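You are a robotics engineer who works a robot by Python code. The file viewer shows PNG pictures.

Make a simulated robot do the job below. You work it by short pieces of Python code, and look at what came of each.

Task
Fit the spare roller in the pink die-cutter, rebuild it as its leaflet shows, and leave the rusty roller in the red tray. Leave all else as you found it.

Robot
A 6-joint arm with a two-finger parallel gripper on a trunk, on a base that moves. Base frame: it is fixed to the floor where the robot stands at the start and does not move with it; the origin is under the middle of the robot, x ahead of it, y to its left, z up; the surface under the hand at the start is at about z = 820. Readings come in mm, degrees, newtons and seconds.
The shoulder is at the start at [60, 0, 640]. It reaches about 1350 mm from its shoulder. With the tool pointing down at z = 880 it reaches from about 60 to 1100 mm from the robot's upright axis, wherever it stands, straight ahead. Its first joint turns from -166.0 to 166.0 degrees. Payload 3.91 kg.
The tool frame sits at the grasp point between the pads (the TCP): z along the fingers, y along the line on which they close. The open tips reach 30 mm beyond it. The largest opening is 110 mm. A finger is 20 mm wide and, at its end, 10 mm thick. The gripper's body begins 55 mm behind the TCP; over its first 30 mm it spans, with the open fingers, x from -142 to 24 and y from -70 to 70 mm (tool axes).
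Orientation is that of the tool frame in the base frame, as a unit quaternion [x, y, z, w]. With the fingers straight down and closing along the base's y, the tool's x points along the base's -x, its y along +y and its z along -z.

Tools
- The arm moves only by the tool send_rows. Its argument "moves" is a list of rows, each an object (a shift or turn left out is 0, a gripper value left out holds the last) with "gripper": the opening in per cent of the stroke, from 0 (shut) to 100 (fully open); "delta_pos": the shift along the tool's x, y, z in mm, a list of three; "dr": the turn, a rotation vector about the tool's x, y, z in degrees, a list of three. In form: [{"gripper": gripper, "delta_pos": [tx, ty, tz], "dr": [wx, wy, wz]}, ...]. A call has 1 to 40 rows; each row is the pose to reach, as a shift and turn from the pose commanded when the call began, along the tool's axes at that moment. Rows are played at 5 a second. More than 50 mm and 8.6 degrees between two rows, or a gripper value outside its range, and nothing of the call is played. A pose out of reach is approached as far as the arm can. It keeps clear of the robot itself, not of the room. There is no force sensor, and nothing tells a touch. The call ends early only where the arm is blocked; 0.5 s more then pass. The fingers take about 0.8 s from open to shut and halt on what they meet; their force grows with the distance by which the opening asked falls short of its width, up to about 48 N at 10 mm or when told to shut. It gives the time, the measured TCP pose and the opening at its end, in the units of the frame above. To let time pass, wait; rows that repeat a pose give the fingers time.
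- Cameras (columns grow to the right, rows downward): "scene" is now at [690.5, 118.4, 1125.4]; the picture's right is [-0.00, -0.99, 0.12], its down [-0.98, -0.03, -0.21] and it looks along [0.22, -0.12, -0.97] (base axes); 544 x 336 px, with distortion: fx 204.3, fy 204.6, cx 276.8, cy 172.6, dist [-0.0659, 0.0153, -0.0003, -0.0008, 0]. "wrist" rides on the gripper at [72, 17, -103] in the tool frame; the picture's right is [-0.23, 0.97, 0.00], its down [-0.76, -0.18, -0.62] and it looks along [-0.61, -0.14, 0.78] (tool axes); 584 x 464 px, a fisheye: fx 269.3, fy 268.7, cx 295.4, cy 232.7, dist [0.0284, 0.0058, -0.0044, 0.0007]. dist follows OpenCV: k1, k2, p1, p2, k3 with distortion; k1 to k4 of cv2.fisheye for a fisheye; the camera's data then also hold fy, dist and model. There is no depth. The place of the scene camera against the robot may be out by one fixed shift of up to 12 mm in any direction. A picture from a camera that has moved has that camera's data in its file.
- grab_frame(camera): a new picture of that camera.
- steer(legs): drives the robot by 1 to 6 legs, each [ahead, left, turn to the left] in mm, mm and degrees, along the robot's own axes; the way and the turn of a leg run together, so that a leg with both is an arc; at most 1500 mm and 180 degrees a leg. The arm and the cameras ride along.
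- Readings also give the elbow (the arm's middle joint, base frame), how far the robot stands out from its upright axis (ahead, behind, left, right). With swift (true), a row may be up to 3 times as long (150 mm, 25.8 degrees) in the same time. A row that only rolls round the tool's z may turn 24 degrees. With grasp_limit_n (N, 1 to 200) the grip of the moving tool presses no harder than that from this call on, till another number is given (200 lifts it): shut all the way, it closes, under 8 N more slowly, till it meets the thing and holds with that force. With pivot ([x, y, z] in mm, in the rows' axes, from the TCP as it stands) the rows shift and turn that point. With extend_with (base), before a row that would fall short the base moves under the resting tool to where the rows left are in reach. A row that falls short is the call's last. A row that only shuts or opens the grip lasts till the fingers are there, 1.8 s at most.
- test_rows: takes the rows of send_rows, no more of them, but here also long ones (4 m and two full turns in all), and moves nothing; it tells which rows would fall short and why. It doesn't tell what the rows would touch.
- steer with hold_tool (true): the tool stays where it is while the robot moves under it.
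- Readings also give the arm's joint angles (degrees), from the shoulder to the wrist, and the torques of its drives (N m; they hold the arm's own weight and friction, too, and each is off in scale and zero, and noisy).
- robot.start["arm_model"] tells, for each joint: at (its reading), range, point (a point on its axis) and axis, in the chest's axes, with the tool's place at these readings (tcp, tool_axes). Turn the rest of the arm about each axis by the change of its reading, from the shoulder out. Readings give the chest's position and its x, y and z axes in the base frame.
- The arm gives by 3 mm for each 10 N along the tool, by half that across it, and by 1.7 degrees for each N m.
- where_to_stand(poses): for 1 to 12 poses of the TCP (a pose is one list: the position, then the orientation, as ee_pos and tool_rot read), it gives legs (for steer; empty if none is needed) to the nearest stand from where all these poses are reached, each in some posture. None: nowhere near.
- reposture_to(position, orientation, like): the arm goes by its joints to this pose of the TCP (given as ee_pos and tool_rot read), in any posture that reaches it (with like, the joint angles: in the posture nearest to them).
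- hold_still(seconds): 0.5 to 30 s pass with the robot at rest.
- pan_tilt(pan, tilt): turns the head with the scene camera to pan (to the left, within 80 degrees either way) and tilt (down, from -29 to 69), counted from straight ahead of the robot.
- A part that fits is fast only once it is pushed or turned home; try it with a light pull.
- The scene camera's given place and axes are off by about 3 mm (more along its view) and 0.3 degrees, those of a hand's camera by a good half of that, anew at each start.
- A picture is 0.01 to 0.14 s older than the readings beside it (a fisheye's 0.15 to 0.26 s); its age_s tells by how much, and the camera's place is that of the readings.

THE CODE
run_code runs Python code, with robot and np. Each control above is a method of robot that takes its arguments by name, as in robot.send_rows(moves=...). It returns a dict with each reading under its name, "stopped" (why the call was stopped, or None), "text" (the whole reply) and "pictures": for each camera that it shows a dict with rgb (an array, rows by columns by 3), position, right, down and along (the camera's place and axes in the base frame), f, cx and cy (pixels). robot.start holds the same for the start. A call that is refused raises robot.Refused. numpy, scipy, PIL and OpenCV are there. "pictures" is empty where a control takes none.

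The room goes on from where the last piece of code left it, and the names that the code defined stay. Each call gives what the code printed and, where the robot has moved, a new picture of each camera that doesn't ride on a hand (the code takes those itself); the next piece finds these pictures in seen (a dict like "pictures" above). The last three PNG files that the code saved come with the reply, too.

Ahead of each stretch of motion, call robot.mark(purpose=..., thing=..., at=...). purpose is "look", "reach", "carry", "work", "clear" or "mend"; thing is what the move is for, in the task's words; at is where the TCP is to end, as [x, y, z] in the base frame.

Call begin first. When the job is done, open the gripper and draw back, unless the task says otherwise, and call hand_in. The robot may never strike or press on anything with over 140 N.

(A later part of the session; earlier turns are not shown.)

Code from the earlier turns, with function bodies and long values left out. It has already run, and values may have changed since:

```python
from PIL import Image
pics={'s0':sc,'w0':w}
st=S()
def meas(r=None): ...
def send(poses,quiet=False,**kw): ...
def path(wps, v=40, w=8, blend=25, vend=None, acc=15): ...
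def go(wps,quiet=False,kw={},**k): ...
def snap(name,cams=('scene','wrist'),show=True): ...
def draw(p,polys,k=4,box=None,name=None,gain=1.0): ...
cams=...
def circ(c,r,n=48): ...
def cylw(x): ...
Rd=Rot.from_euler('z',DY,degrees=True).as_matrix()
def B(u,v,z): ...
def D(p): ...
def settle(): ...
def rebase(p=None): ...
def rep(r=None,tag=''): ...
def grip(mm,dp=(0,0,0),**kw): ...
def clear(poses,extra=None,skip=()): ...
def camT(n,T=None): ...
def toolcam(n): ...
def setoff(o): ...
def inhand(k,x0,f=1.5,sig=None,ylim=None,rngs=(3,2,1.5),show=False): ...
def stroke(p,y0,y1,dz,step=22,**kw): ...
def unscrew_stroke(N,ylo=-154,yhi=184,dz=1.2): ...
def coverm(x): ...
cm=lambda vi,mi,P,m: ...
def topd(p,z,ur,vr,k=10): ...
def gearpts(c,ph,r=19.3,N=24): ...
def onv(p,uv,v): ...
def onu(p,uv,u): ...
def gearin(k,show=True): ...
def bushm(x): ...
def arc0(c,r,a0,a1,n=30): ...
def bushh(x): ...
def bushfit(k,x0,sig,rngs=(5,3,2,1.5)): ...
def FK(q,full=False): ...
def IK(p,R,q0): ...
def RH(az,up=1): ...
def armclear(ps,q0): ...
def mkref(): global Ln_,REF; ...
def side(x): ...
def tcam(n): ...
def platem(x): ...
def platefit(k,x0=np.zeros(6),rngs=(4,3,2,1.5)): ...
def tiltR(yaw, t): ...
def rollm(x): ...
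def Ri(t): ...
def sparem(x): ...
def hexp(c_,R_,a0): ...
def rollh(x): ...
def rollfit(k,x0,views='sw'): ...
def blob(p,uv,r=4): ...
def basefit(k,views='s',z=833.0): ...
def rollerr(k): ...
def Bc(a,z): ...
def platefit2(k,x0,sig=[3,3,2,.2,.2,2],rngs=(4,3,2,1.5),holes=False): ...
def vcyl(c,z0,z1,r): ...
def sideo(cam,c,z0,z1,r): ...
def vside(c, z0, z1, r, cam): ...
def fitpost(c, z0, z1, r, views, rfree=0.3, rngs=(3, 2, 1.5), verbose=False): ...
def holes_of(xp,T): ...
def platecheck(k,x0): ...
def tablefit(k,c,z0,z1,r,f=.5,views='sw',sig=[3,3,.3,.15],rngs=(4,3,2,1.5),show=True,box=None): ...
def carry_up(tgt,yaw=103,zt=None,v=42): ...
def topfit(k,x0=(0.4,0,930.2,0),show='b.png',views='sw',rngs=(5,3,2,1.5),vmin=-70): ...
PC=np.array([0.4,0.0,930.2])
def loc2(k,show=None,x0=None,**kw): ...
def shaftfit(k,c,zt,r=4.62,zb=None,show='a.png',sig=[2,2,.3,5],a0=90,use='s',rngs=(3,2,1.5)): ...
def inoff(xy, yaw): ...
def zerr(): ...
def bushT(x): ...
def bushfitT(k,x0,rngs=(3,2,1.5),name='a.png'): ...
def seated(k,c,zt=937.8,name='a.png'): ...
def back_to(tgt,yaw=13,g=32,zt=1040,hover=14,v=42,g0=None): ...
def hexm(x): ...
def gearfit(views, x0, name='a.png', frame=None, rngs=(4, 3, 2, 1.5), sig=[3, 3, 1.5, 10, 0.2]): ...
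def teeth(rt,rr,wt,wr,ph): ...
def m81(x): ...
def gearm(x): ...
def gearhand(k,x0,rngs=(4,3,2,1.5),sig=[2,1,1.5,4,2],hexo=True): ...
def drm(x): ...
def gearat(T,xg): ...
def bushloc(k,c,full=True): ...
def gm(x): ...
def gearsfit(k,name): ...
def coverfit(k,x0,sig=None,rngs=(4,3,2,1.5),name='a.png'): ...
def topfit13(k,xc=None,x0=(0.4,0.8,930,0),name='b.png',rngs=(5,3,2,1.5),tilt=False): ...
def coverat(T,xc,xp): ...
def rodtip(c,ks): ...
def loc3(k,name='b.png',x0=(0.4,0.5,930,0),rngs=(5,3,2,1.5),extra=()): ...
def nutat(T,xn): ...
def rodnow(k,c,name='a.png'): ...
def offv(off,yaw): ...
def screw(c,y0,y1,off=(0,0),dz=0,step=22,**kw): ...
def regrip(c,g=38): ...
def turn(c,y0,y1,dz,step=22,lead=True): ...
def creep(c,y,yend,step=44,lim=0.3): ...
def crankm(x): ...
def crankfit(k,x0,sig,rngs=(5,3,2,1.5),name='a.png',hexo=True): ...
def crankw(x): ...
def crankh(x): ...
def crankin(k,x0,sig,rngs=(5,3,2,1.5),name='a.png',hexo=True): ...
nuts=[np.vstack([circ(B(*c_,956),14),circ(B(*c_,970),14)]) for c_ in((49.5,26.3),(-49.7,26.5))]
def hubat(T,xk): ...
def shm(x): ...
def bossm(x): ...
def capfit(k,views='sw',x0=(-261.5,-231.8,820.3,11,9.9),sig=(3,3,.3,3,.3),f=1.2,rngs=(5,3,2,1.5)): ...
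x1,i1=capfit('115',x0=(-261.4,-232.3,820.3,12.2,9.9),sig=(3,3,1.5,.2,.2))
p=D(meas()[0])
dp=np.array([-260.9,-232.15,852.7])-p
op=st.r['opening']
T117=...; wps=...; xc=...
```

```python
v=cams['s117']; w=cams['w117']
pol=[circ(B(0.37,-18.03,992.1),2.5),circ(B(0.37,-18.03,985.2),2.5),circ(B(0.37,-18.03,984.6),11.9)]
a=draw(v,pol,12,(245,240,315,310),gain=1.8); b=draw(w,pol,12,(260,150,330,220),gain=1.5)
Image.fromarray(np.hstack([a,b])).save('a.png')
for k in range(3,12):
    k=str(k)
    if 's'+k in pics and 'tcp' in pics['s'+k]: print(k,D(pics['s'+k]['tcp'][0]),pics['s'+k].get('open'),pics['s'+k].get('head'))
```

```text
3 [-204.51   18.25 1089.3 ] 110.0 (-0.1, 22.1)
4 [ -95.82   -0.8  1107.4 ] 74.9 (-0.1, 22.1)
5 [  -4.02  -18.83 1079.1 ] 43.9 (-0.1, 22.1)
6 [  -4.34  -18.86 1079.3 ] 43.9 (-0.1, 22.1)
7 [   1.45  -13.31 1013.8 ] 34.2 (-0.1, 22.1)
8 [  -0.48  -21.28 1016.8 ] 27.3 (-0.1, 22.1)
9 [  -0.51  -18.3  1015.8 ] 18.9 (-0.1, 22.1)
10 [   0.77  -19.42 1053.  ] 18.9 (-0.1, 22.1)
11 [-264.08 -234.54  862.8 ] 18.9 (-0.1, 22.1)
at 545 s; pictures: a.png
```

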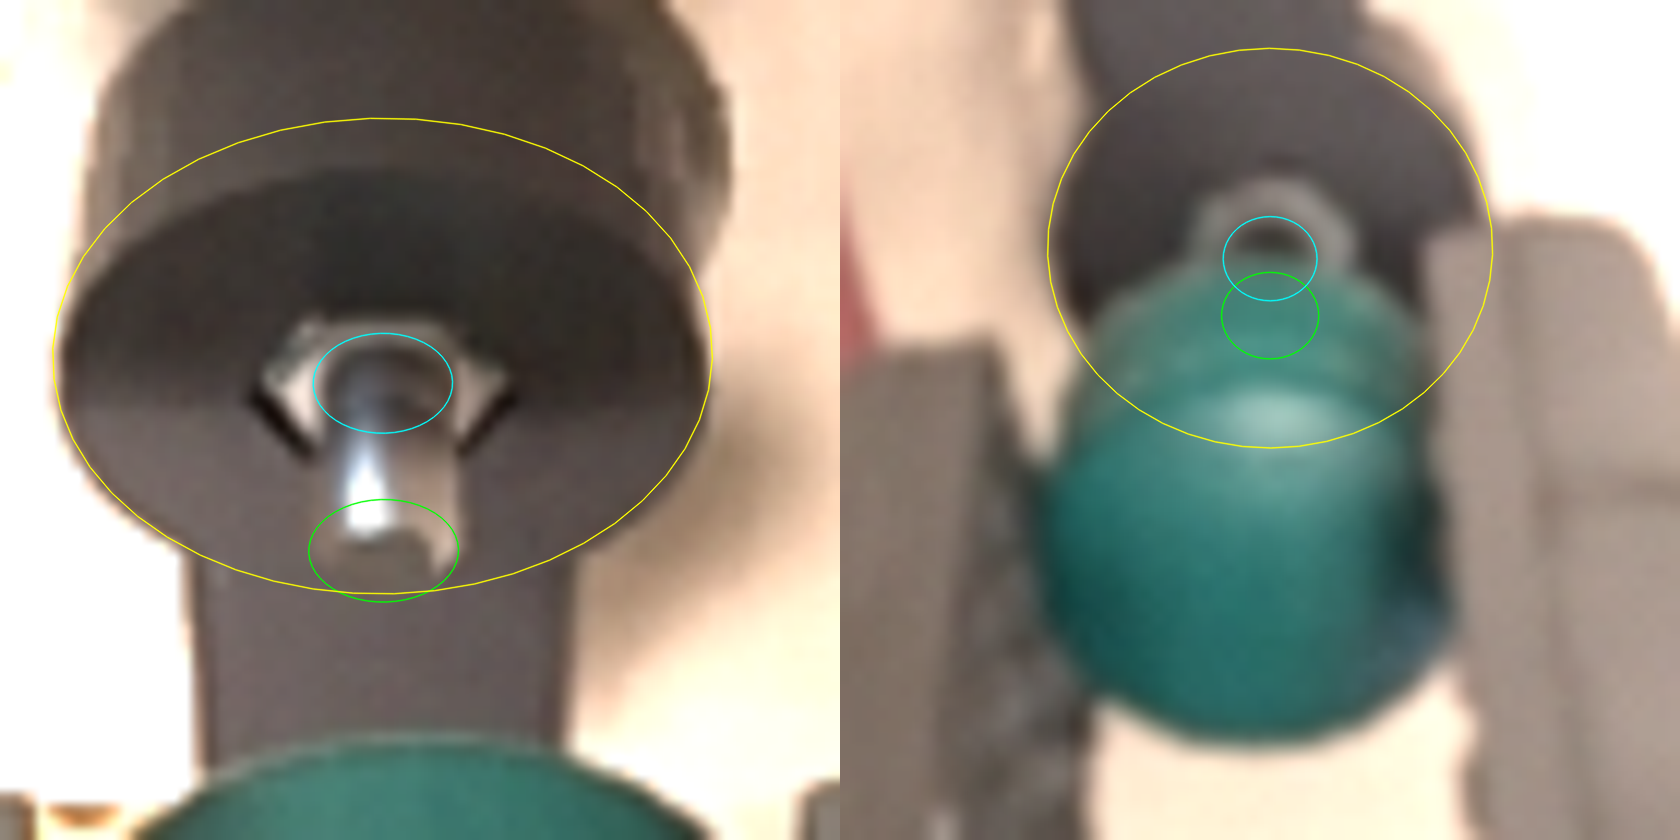

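```python
rebase(T117[0])
cp=nutat(T117,xc)
d=np.array([0.25,-18.1,994.6])-cp
robot.mark(purpose='work',thing='cap',at=[float(x) for x in B(0.7,-18.1,1016)])
go([(st.p+Rd@d,None,None)],v=5,acc=4)
settle(); rep()
snap('118',show=False)
T118=loc3('118',x0=(1,0,930,-0.4),extra=nuts)
print(D(T118[0]),nutat(T118,xc))
v=cams['s118']; w=cams['w118']
pol=[circ(B(0.37,-18.03,992.1),2.5),circ(B(0.37,-18.03,985.2),2.5),circ(B(*nutat(T118,xc)),10)]
a=draw(v,pol,10,(235,250,325,336),gain=1.8); b=draw(w,pol,10,(250,150,340,236),gain=1.5)
Image.fromarray(np.hstack([a,b])).save('a.png')
```

```text
t 546.6 uvz [   0.3  -19.8 1026. ] err [-0.4 -1.6  0.4] pure [-2.  -2.3  0.4] yaw 13.0 rerr [ 0.1   0.13 -0.03] open 18.7 q [-11.2, 12.0, 0.0, 80.4, 0.0, 87.5, -1.8] tq [-1.35, -36.09, 0.0, -21.0, -0.02, -0.15, 0.03] 
 t 547.1 uvz [   0.4  -20.  1025.7] err [-0.2 -1.9  0.1] pure [-1.9 -2.6  0.1] yaw 13.0 rerr [ 0.1   0.13 -0.03] open 18.7 q [-11.2, 12.0, 0.0, 80.4, 0.0, 87.5, -1.8] tq [-1.47, -35.86, -0.59, -20.64, -0.1, -0.05, 0.06] 
[  0.52  -0.68 929.74  -0.48] [(213, 0.13), (219, 0.14)]
[   0.3   -19.38 1026.16] [ -0.11 -19.28 995.16]
at 547 s; pictures: scene, b.png, a.png
```

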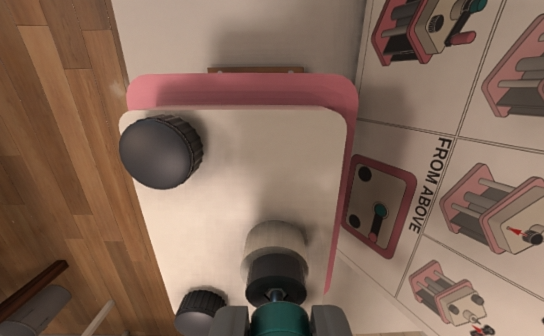

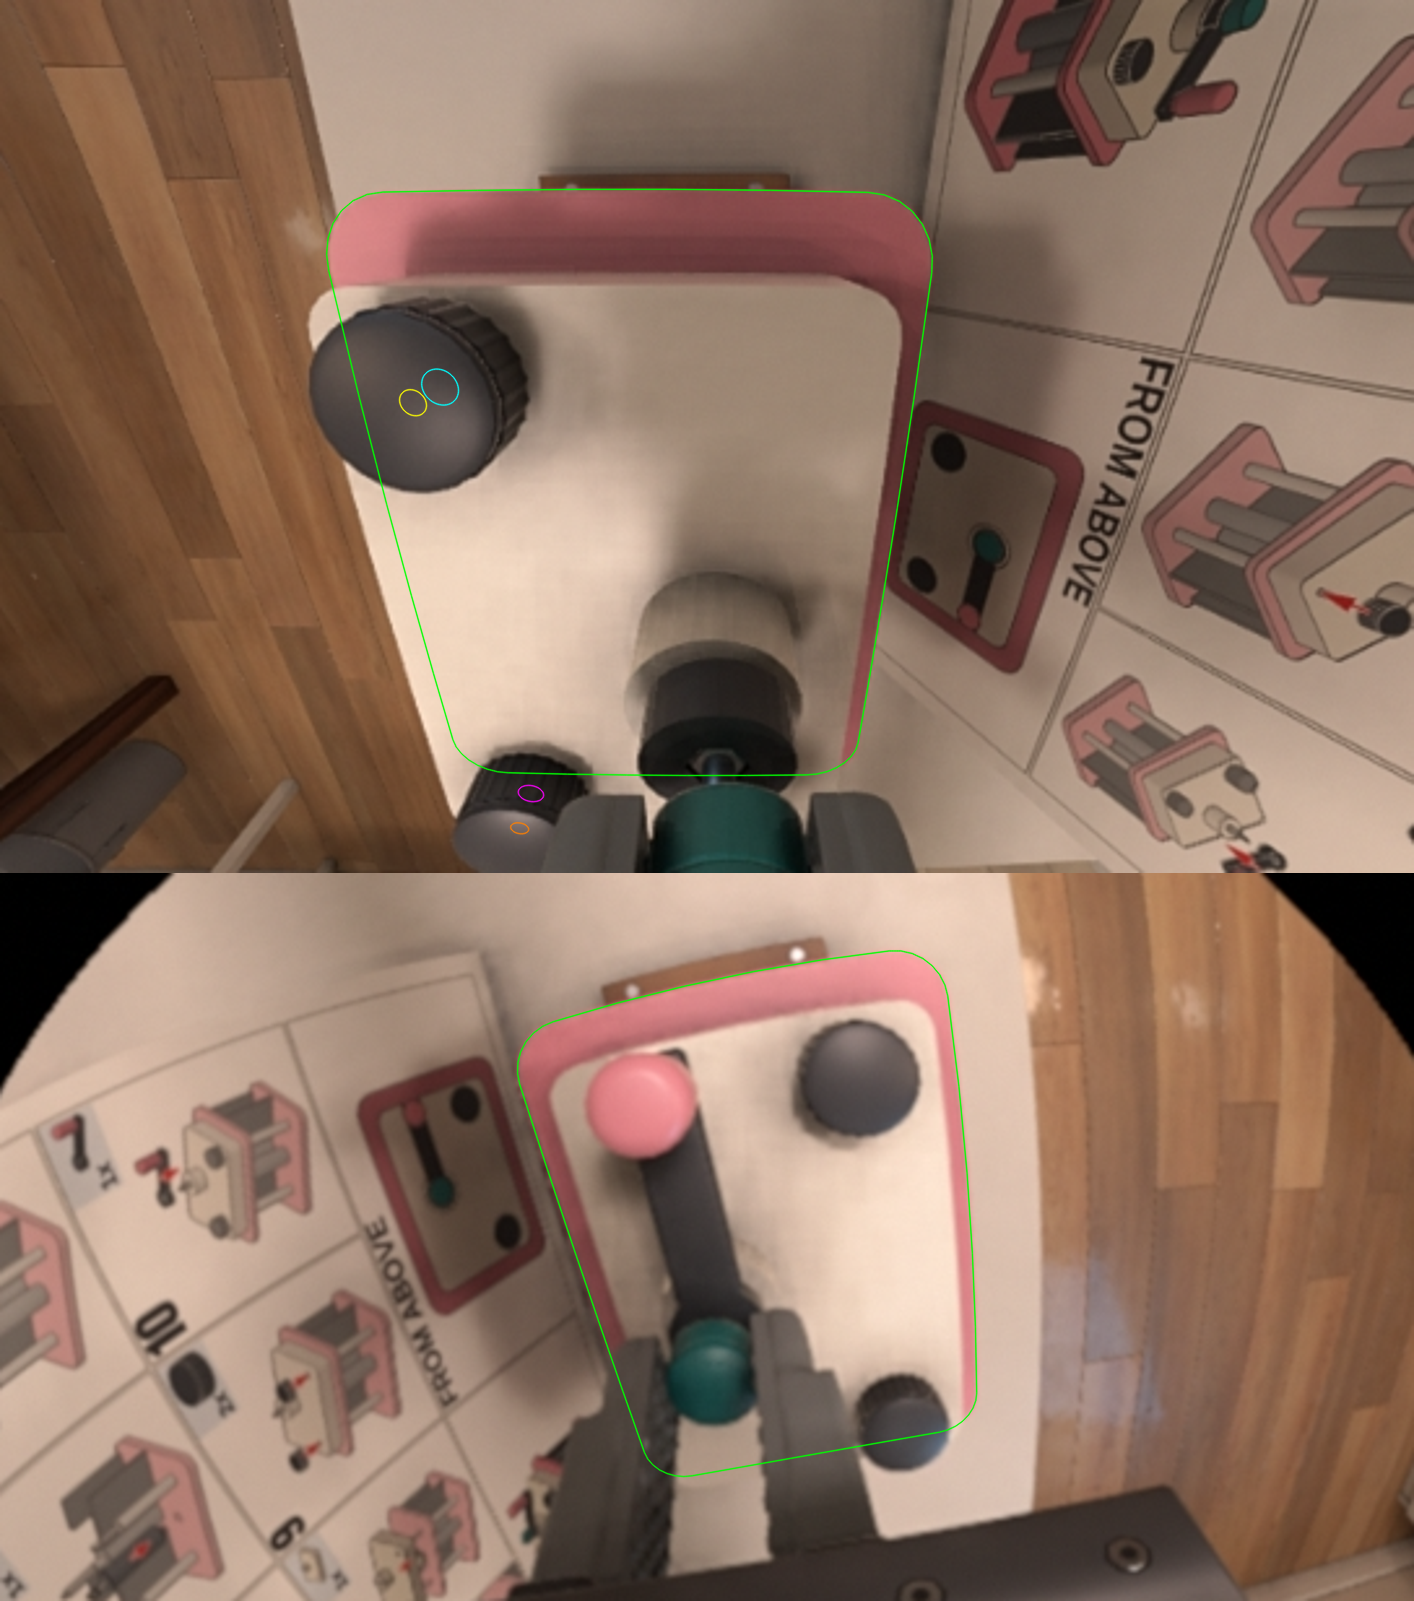

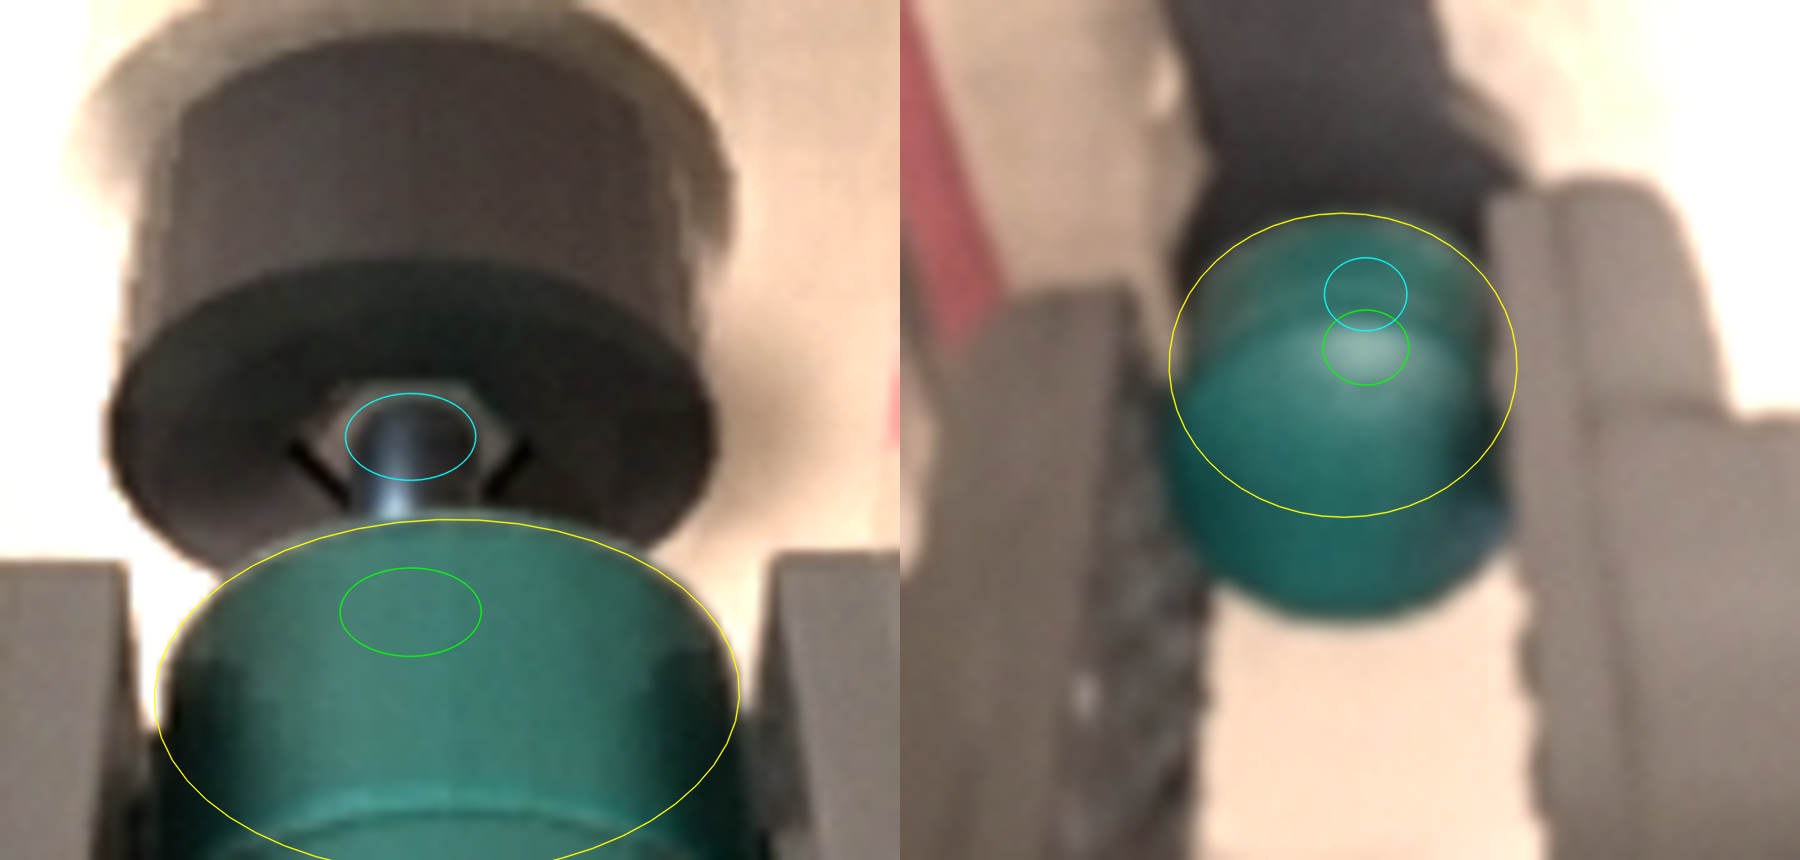

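```python
rebase(T118[0])
go([(st.p+Rd@np.array([0.2,1.0,-1.6]),None,None)],v=2,acc=2)
settle(); rep()
snap('119',show=False)
T119=loc3('119',x0=(0.6,0,930,-0.4),extra=nuts,name=None)
cp=nutat(T119,xc); print(D(T119[0]),cp)
rebase(T119[0]); dzr=T119[0][2]-pics['s119']['tcp'][0][2]
d=np.array([0.3,-18.05])-cp[:2]; print('d',d)
if np.linalg.norm(d)<0.9:
    go([(st.p+Rd@np.array([d[0]*.6,d[1]*.6,989.0-cp[2]]),None,None)],v=2,acc=2)
    print('e',zerr()+dzr,st.r['joint torques'][3])
    settle(); rep()
    snap('120',show=False)
    T120=loc3('120',x0=(0.6,0,930,-0.4),extra=nuts,name=None)
    xc2=inhand('120',xc,f=1.2,show=True,sig=[1,1,1,.05,.05])
    print(D(T120[0]),nutat(T120,xc),nutat(T120,xc2))
```

```text
t 547.6 uvz [   1.2  -15.  1023.9] err [ 0.7  3.4 -0.7] pure [-1.3  1.5 -0.1] yaw 13.0 rerr [ 0.1   0.13 -0.03] open 18.7 q [-11.3, 12.0, 0.0, 80.5, 0.0, 87.4, -1.7] tq [-2.12, -36.07, -0.23, -21.28, 0.01, -0.17, 0.03] 
 t 548.1 uvz [   1.2  -15.1 1024. ] err [ 0.6  3.3 -0.6] pure [-1.3  1.4 -0. ] yaw 13.0 rerr [ 0.1   0.13 -0.03] open 18.7 q [-11.3, 12.0, 0.0, 80.5, 0.0, 87.3, -1.7] tq [-1.73, -35.78, -0.37, -21.34, -0.17, -0.15, 0.12] 
[  1.04  -2.52 930.5   -0.4 ] [(137, 0.19), (165, 0.21)]
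[   0.51  -12.57 1023.7 ] [  0.1  -12.47 992.7 ]
d [ 0.2  -5.58]
at 548 s; pictures: scene
```

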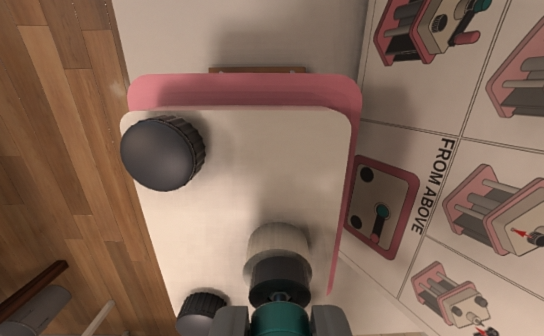

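```python
T119=loc3('119',x0=(1.0,2.8,930,-0.4),extra=nuts,name='b.png')
cp=nutat(T119,xc); print(D(T119[0]),cp)
v=cams['s119']; w=cams['w119']
pol=[circ(B(0.37,-18.03,992.1),2.5),circ(B(0.37,-18.03,985.2),2.5),circ(B(*cp),10)]
a=draw(v,pol,10,(235,250,325,336),gain=1.8); b=draw(w,pol,10,(250,150,340,236),gain=1.5)
Image.fromarray(np.hstack([a,b])).save('a.png')
```

```text
[  1.14   2.92 929.18  -0.51] [(147, 0.15), (182, 0.13)]
[   0.4   -18.01 1025.02] [ -0.01 -17.91 994.01]
at 548 s; pictures: b.png, a.png
```

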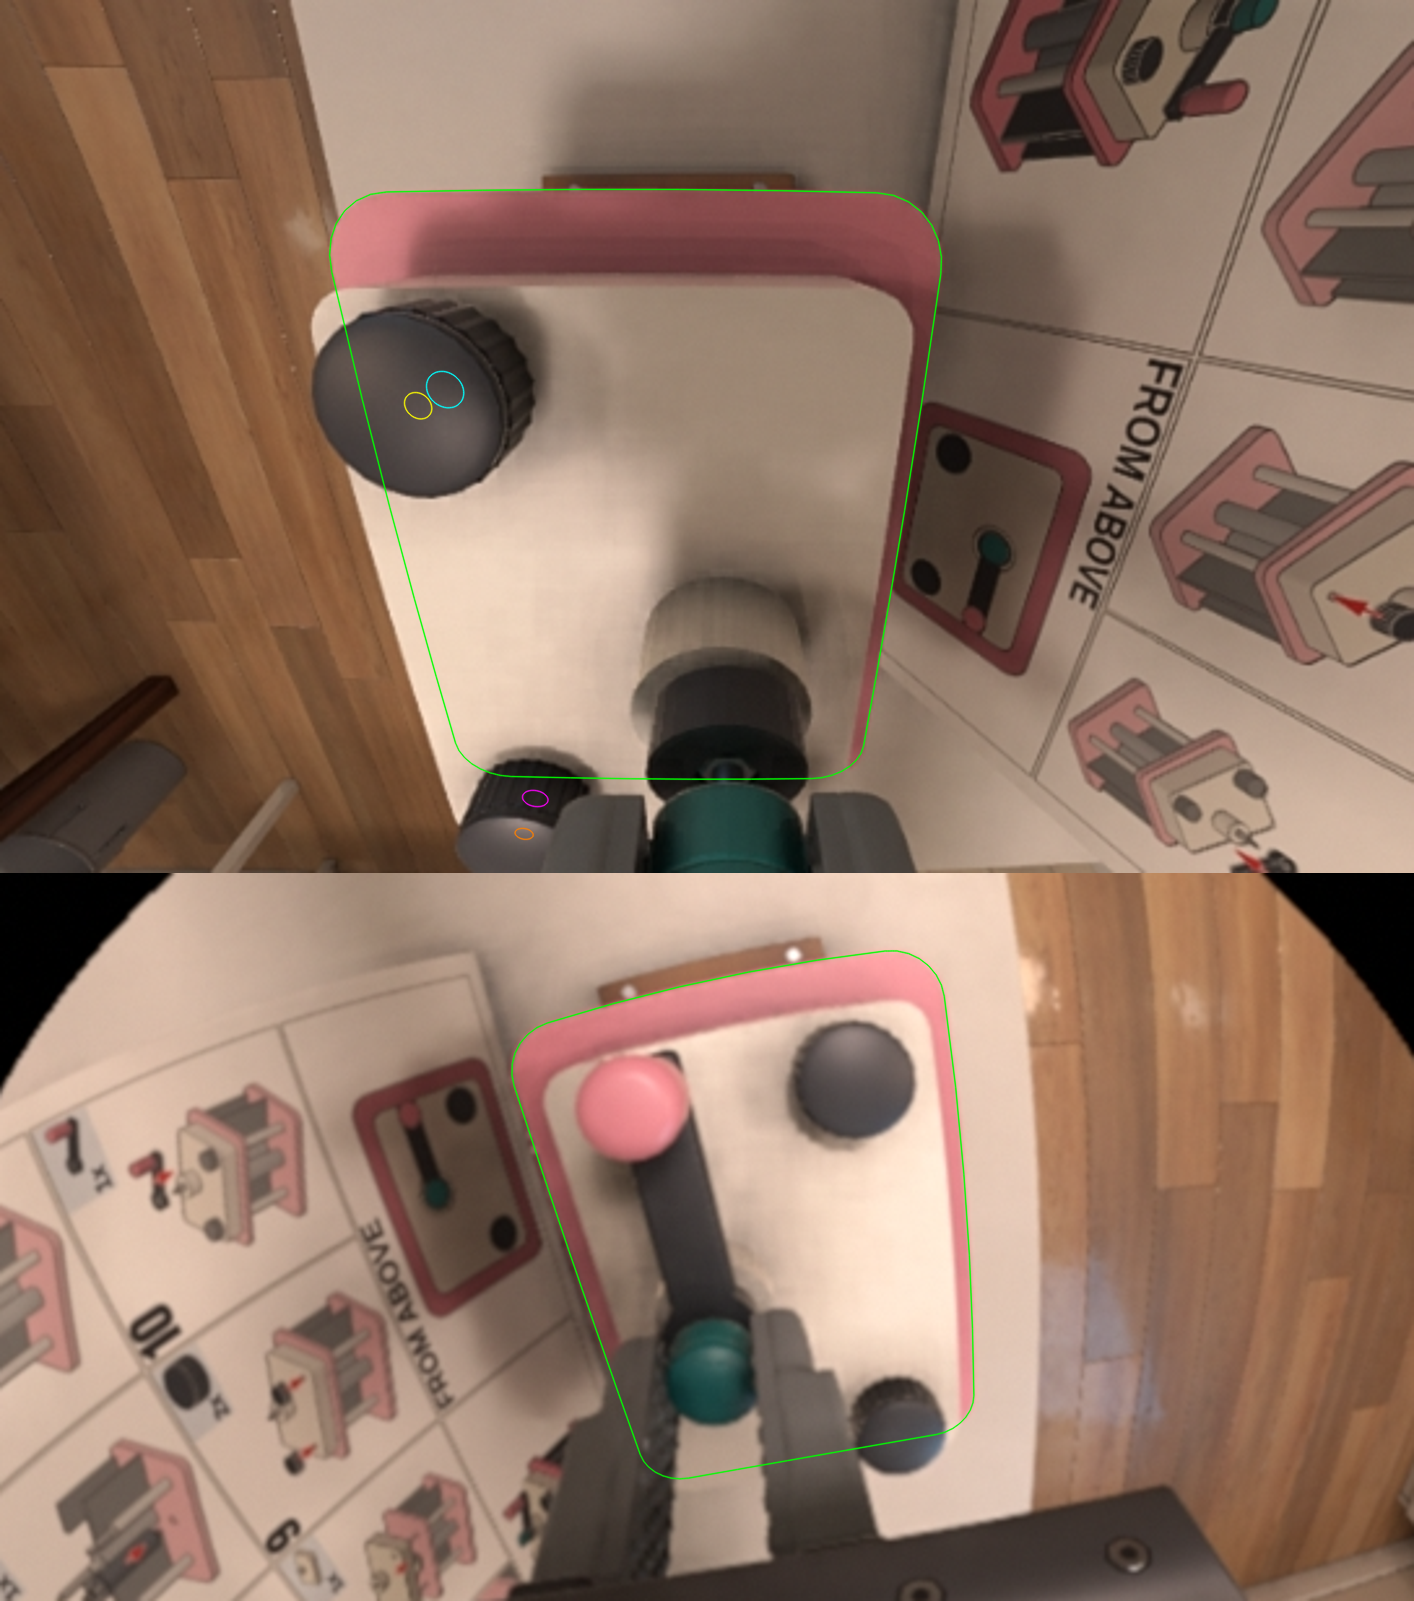

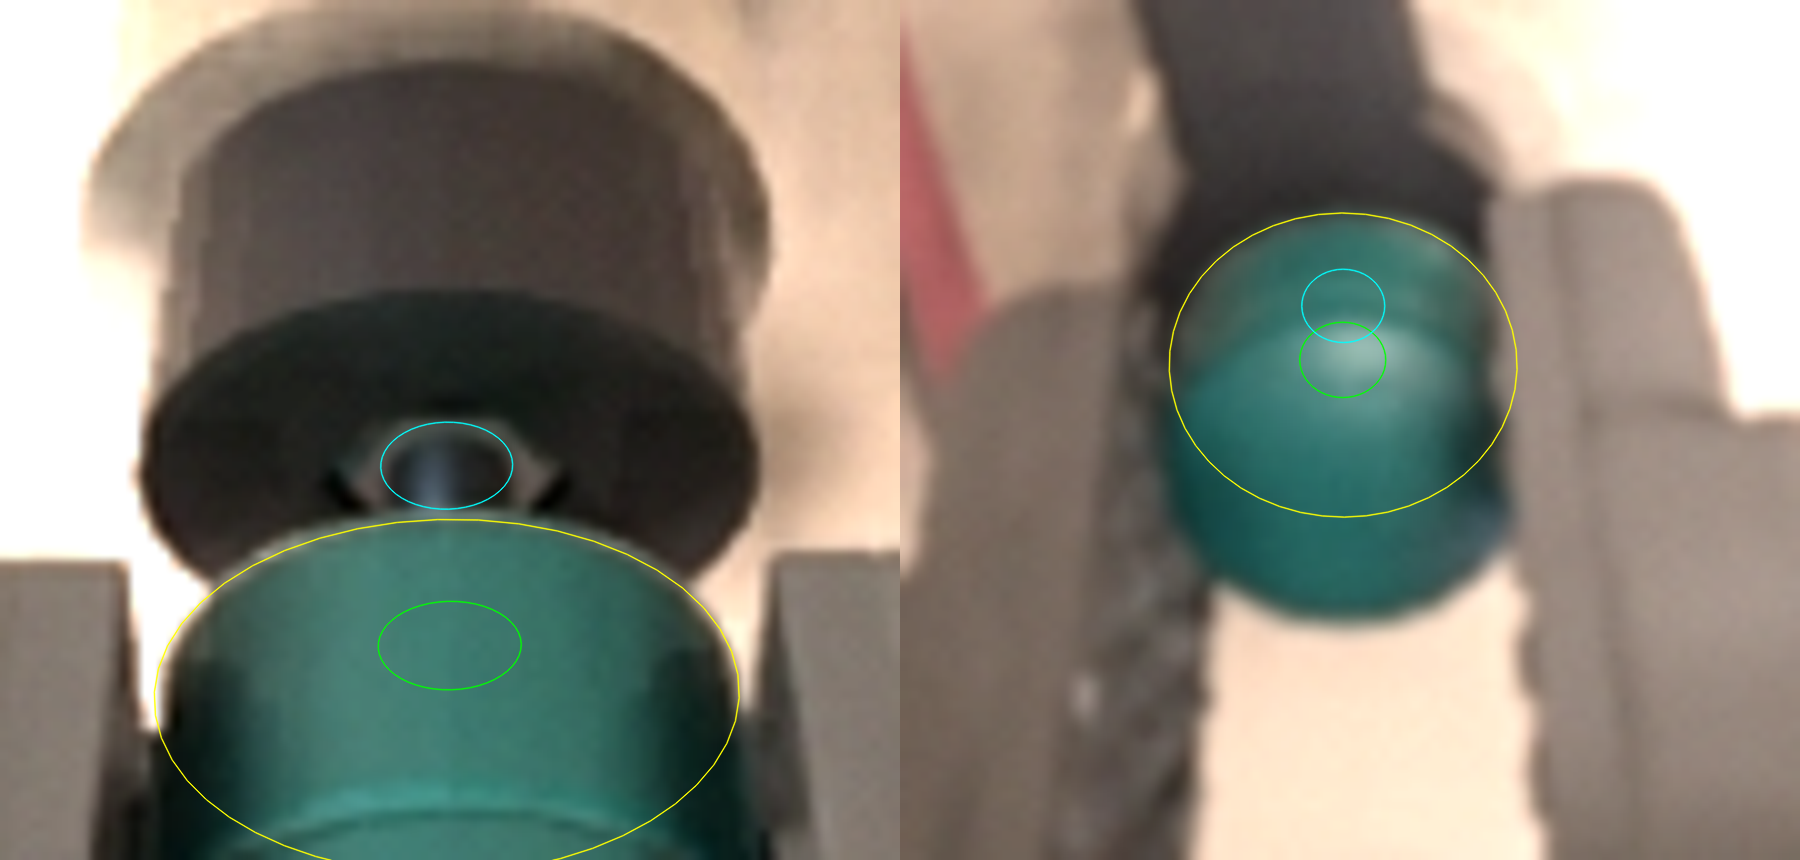

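```python
rebase(T119[0])
def loc4(k,exp=None,name=None):
    exp=st.p if exp is None else exp
    dv=Rd.T@(pics['s'+k]['tcp'][0]-exp)
    return loc3(k,x0=(PC[0]+dv[0],PC[1]+dv[1],PC[2]+np.clip(dv[2],-1,1),-0.45),extra=nuts,name=name)
go([(st.p+Rd@np.array([0.1,-0.1,-5.5]),None,None)],v=2,acc=2)
settle(); rep()
snap('120',show=False)
T120=loc4('120')
xc2=inhand('120',xc,f=1.2,show=True,sig=[1,1,1,.05,.05])
print(D(st.p),D(T120[0]),nutat(T120,xc),nutat(T120,xc2))
```

```text
t 549.1 uvz [   1.3  -15.9 1020.1] err [0.8 2.2 0.6] pure [-1.3  0.6  1.6] yaw 13.0 rerr [ 0.1   0.13 -0.03] open 18.7 q [-11.4, 12.0, 0.0, 81.0, 0.0, 86.9, -1.6] tq [-1.68, -35.01, -0.19, -21.06, -0.04, -0.18, 0.05] 
 t 549.7 uvz [   1.4  -15.8 1019.7] err [0.9 2.3 0.2] pure [-1.2  0.8  1.2] yaw 13.0 rerr [ 0.1   0.13 -0.03] open 18.7 q [-11.4, 12.0, 0.0, 81.0, 0.0, 86.9, -1.6] tq [-1.93, -36.09, -0.43, -21.66, 0.01, -0.02, -0.06] 
[  1.13   1.29 929.53  -0.5 ] [(156, 0.21), (220, 0.15)]
[ -0.17   0.1  -31.23  12.33  10.03] [(28, 0.08), (36, 0.18)]
[   0.5   -18.11 1019.52] [   0.67  -17.05 1020.37] [  0.26 -16.96 989.36] [  0.45 -16.89 989.13]
at 550 s; pictures: scene, a.png
```

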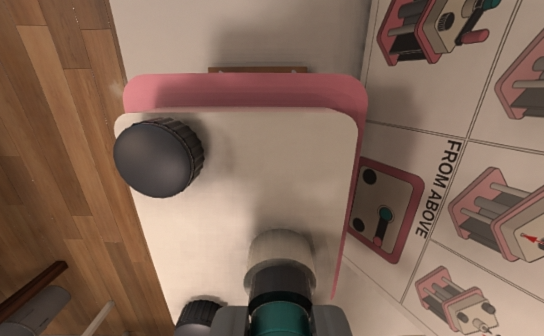

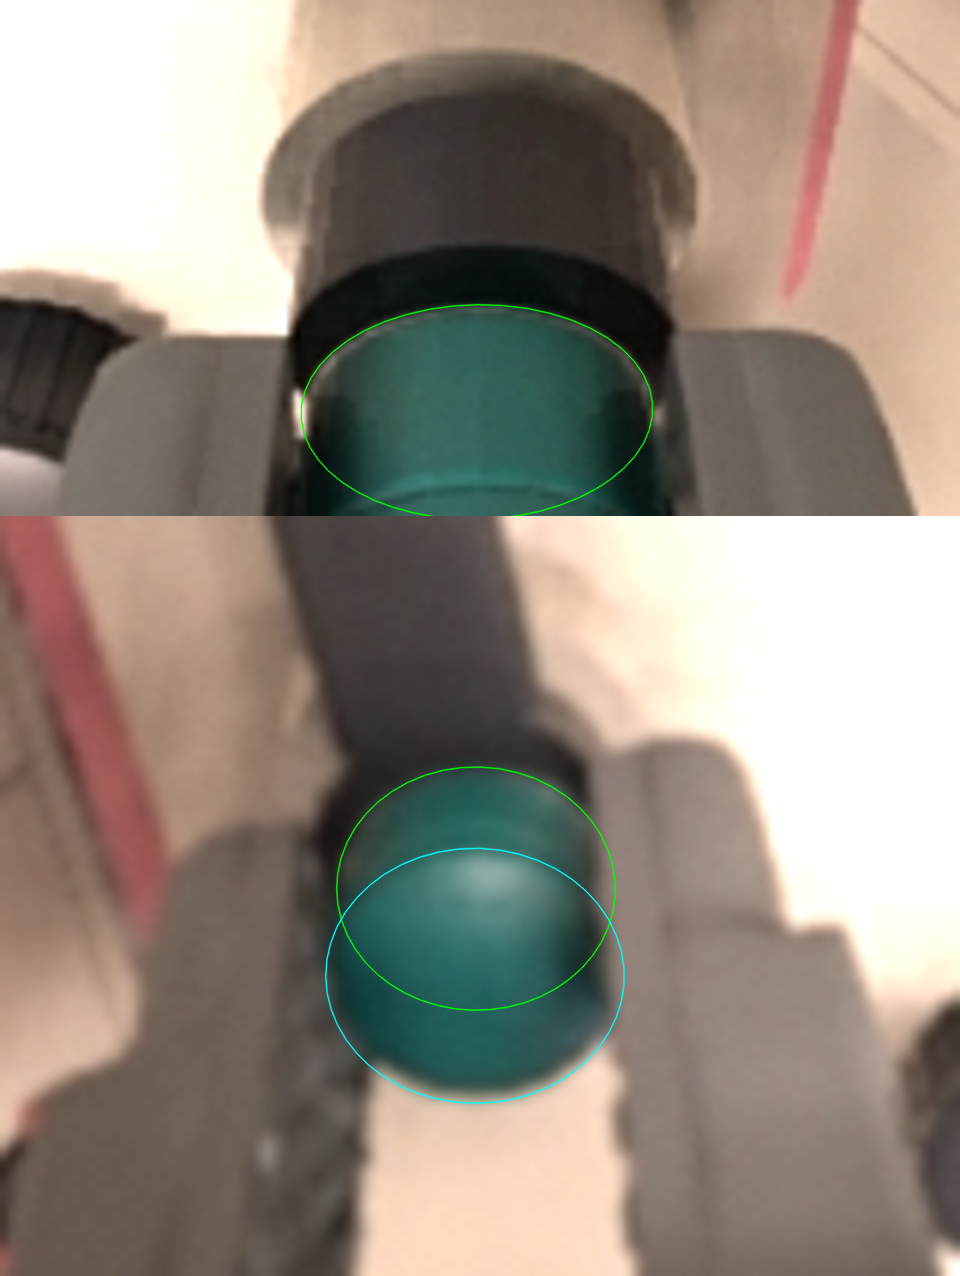

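```python
rebase(T120[0])
p_contact=st.p+Rd@np.array([0,-0.6,985.2-989.2])
go([(p_contact,None,None),(p_contact+[0,0,-9],None,None)],v=2.5,acc=2,blend=1)
settle(); rep()
snap('121',show=False)
T121=loc4('121',exp=p_contact,name='b.png')
xc3=inhand('121',xc2,f=1.2,show=True,sig=[1,1,1,.05,.05])
print(D(st.p),D(T121[0]),nutat(T121,xc2),nutat(T121,xc3))
```

```text
t 551.2 uvz [   1.   -18.6 1015.9] err [ 0.3 -1.   8.5] pure [-1.6 -1.5 10.4] yaw 13.1 rerr [ 0.03 -0.23  0.1 ] open 18.7 q [-11.3, 12.0, 0.0, 81.5, -0.1, 86.2, -1.7] tq [-2.6, -20.78, 0.06, -9.33, 0.14, -0.12, 0.03] 
 t 551.7 uvz [   1.   -18.7 1015.9] err [ 0.4 -1.   8.5] pure [-1.5 -1.5 10.4] yaw 13.1 rerr [ 0.03 -0.23  0.1 ] open 18.7 q [-11.3, 12.0, 0.0, 81.4, -0.1, 86.3, -1.7] tq [-2.41, -19.69, -0.34, -10.05, 0.29, -0.08, -0.03] 
[  1.24  -1.1  929.31  -0.41] [(230, 0.18), (212, 0.18)]
[ -0.14   0.07 -31.19  12.33  10.03] [(28, 0.1), (35, 0.17)]
[   0.67  -17.65 1007.37] [   0.2   -17.56 1016.79] [  0.16 -17.48 985.55] [  0.19 -17.51 985.59]
at 552 s; pictures: scene, b.png, a.png
```

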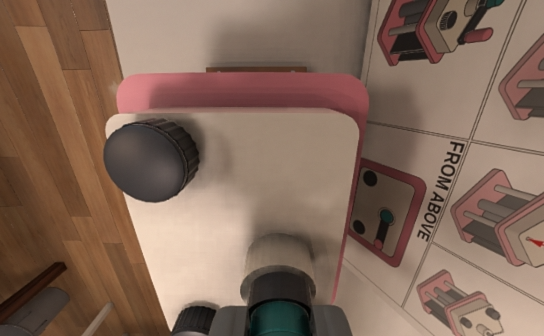

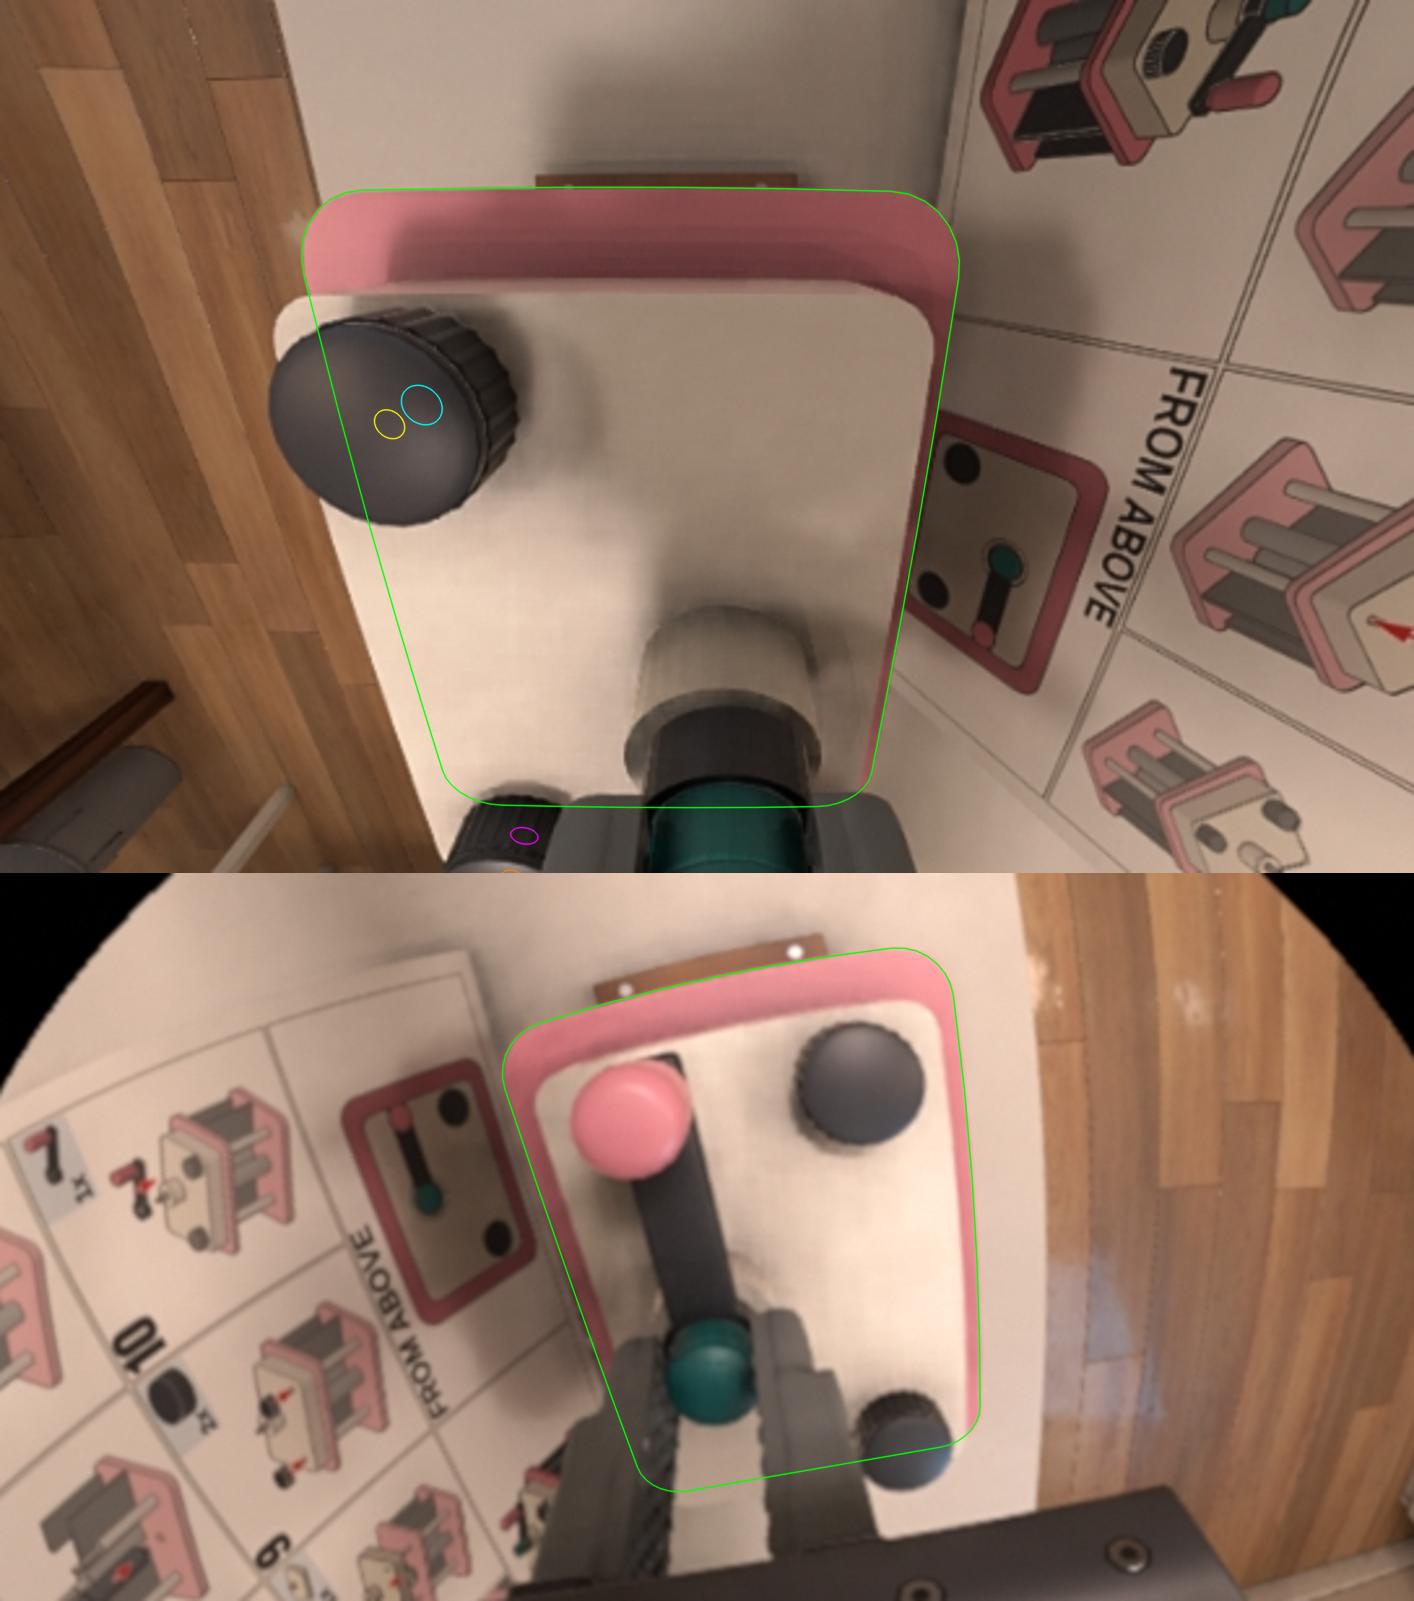

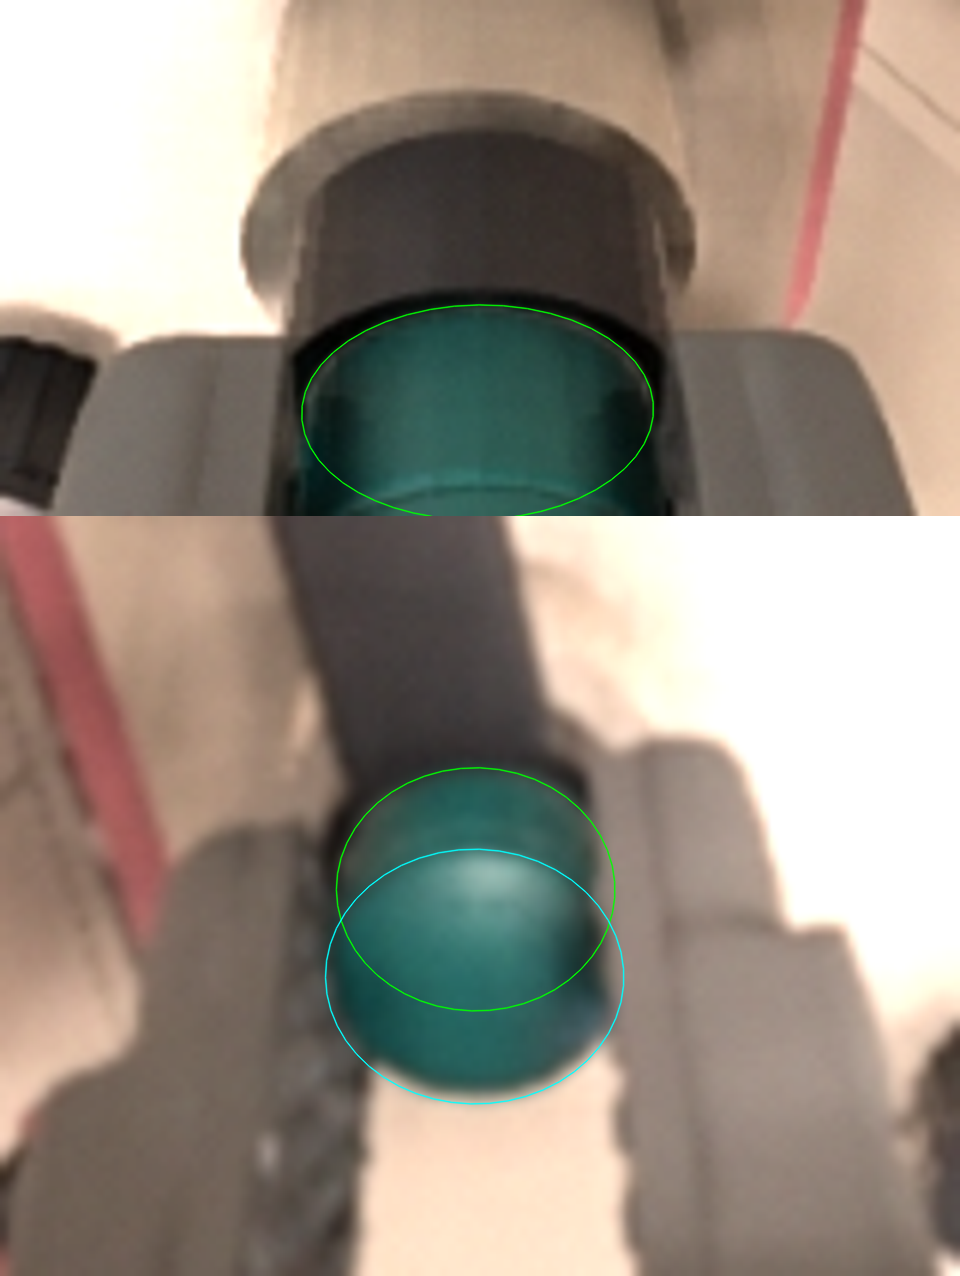

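```python
ims=[]
for k in ['7','8','9']:
    best=None
    for v0 in (-3,0,3):
        T=loc3(k,x0=(0.4,v0,930,-0.4),extra=nuts,name=None)
    print(k,D(T[0]))
T9=loc3('9',x0=(0.4,0,930,-0.4),extra=nuts,name=None)
x9=inhand('9',xc2,f=1.2,show=True,sig=[2,2,2,.05,.05])
print(nutat(T9,x9))
a=np.array(Image.open('a.png'))
inhand('121',xc2,f=1.2,show=True,sig=[1,1,1,.05,.05]); b=np.array(Image.open('a.png'))
Image.fromarray(np.hstack([a,b])).save('a.png')
```

```text
[  0.61  -3.25 925.6    0.21] [(114, 0.15), (126, 0.21)]
[  0.38   1.92 929.34   0.19] [(136, 0.22), (199, 0.3)]
[  0.37   1.92 929.35   0.2 ] [(136, 0.22), (197, 0.31)]
7 [   1.48  -15.23 1014.65]
[  0.65   0.1  930.31   0.2 ] [(234, 0.16), (228, 0.13)]
[  0.65   0.1  930.31   0.2 ] [(233, 0.16), (228, 0.13)]
[  0.65   0.1  930.31   0.2 ] [(233, 0.16), (228, 0.13)]
8 [  -0.73  -21.39 1016.69]
[  0.37  -4.   929.25   0.09] [(148, 0.17), (117, 0.22)]
[  0.33   0.73 929.77   0.07] [(197, 0.14), (218, 0.18)]
[  0.33   0.73 929.76   0.07] [(197, 0.14), (217, 0.18)]
9 [  -0.44  -19.03 1016.24]
[  0.33   0.73 929.77   0.07] [(197, 0.14), (218, 0.18)]
[  1.35  -0.   -30.61  12.33  10.02] [(29, 0.13), (33, 0.19)]
[  0.83 -19.16 985.62]
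[ -0.14   0.07 -31.19  12.33  10.03] [(28, 0.1), (35, 0.17)]
at 552 s; pictures: a.png
```

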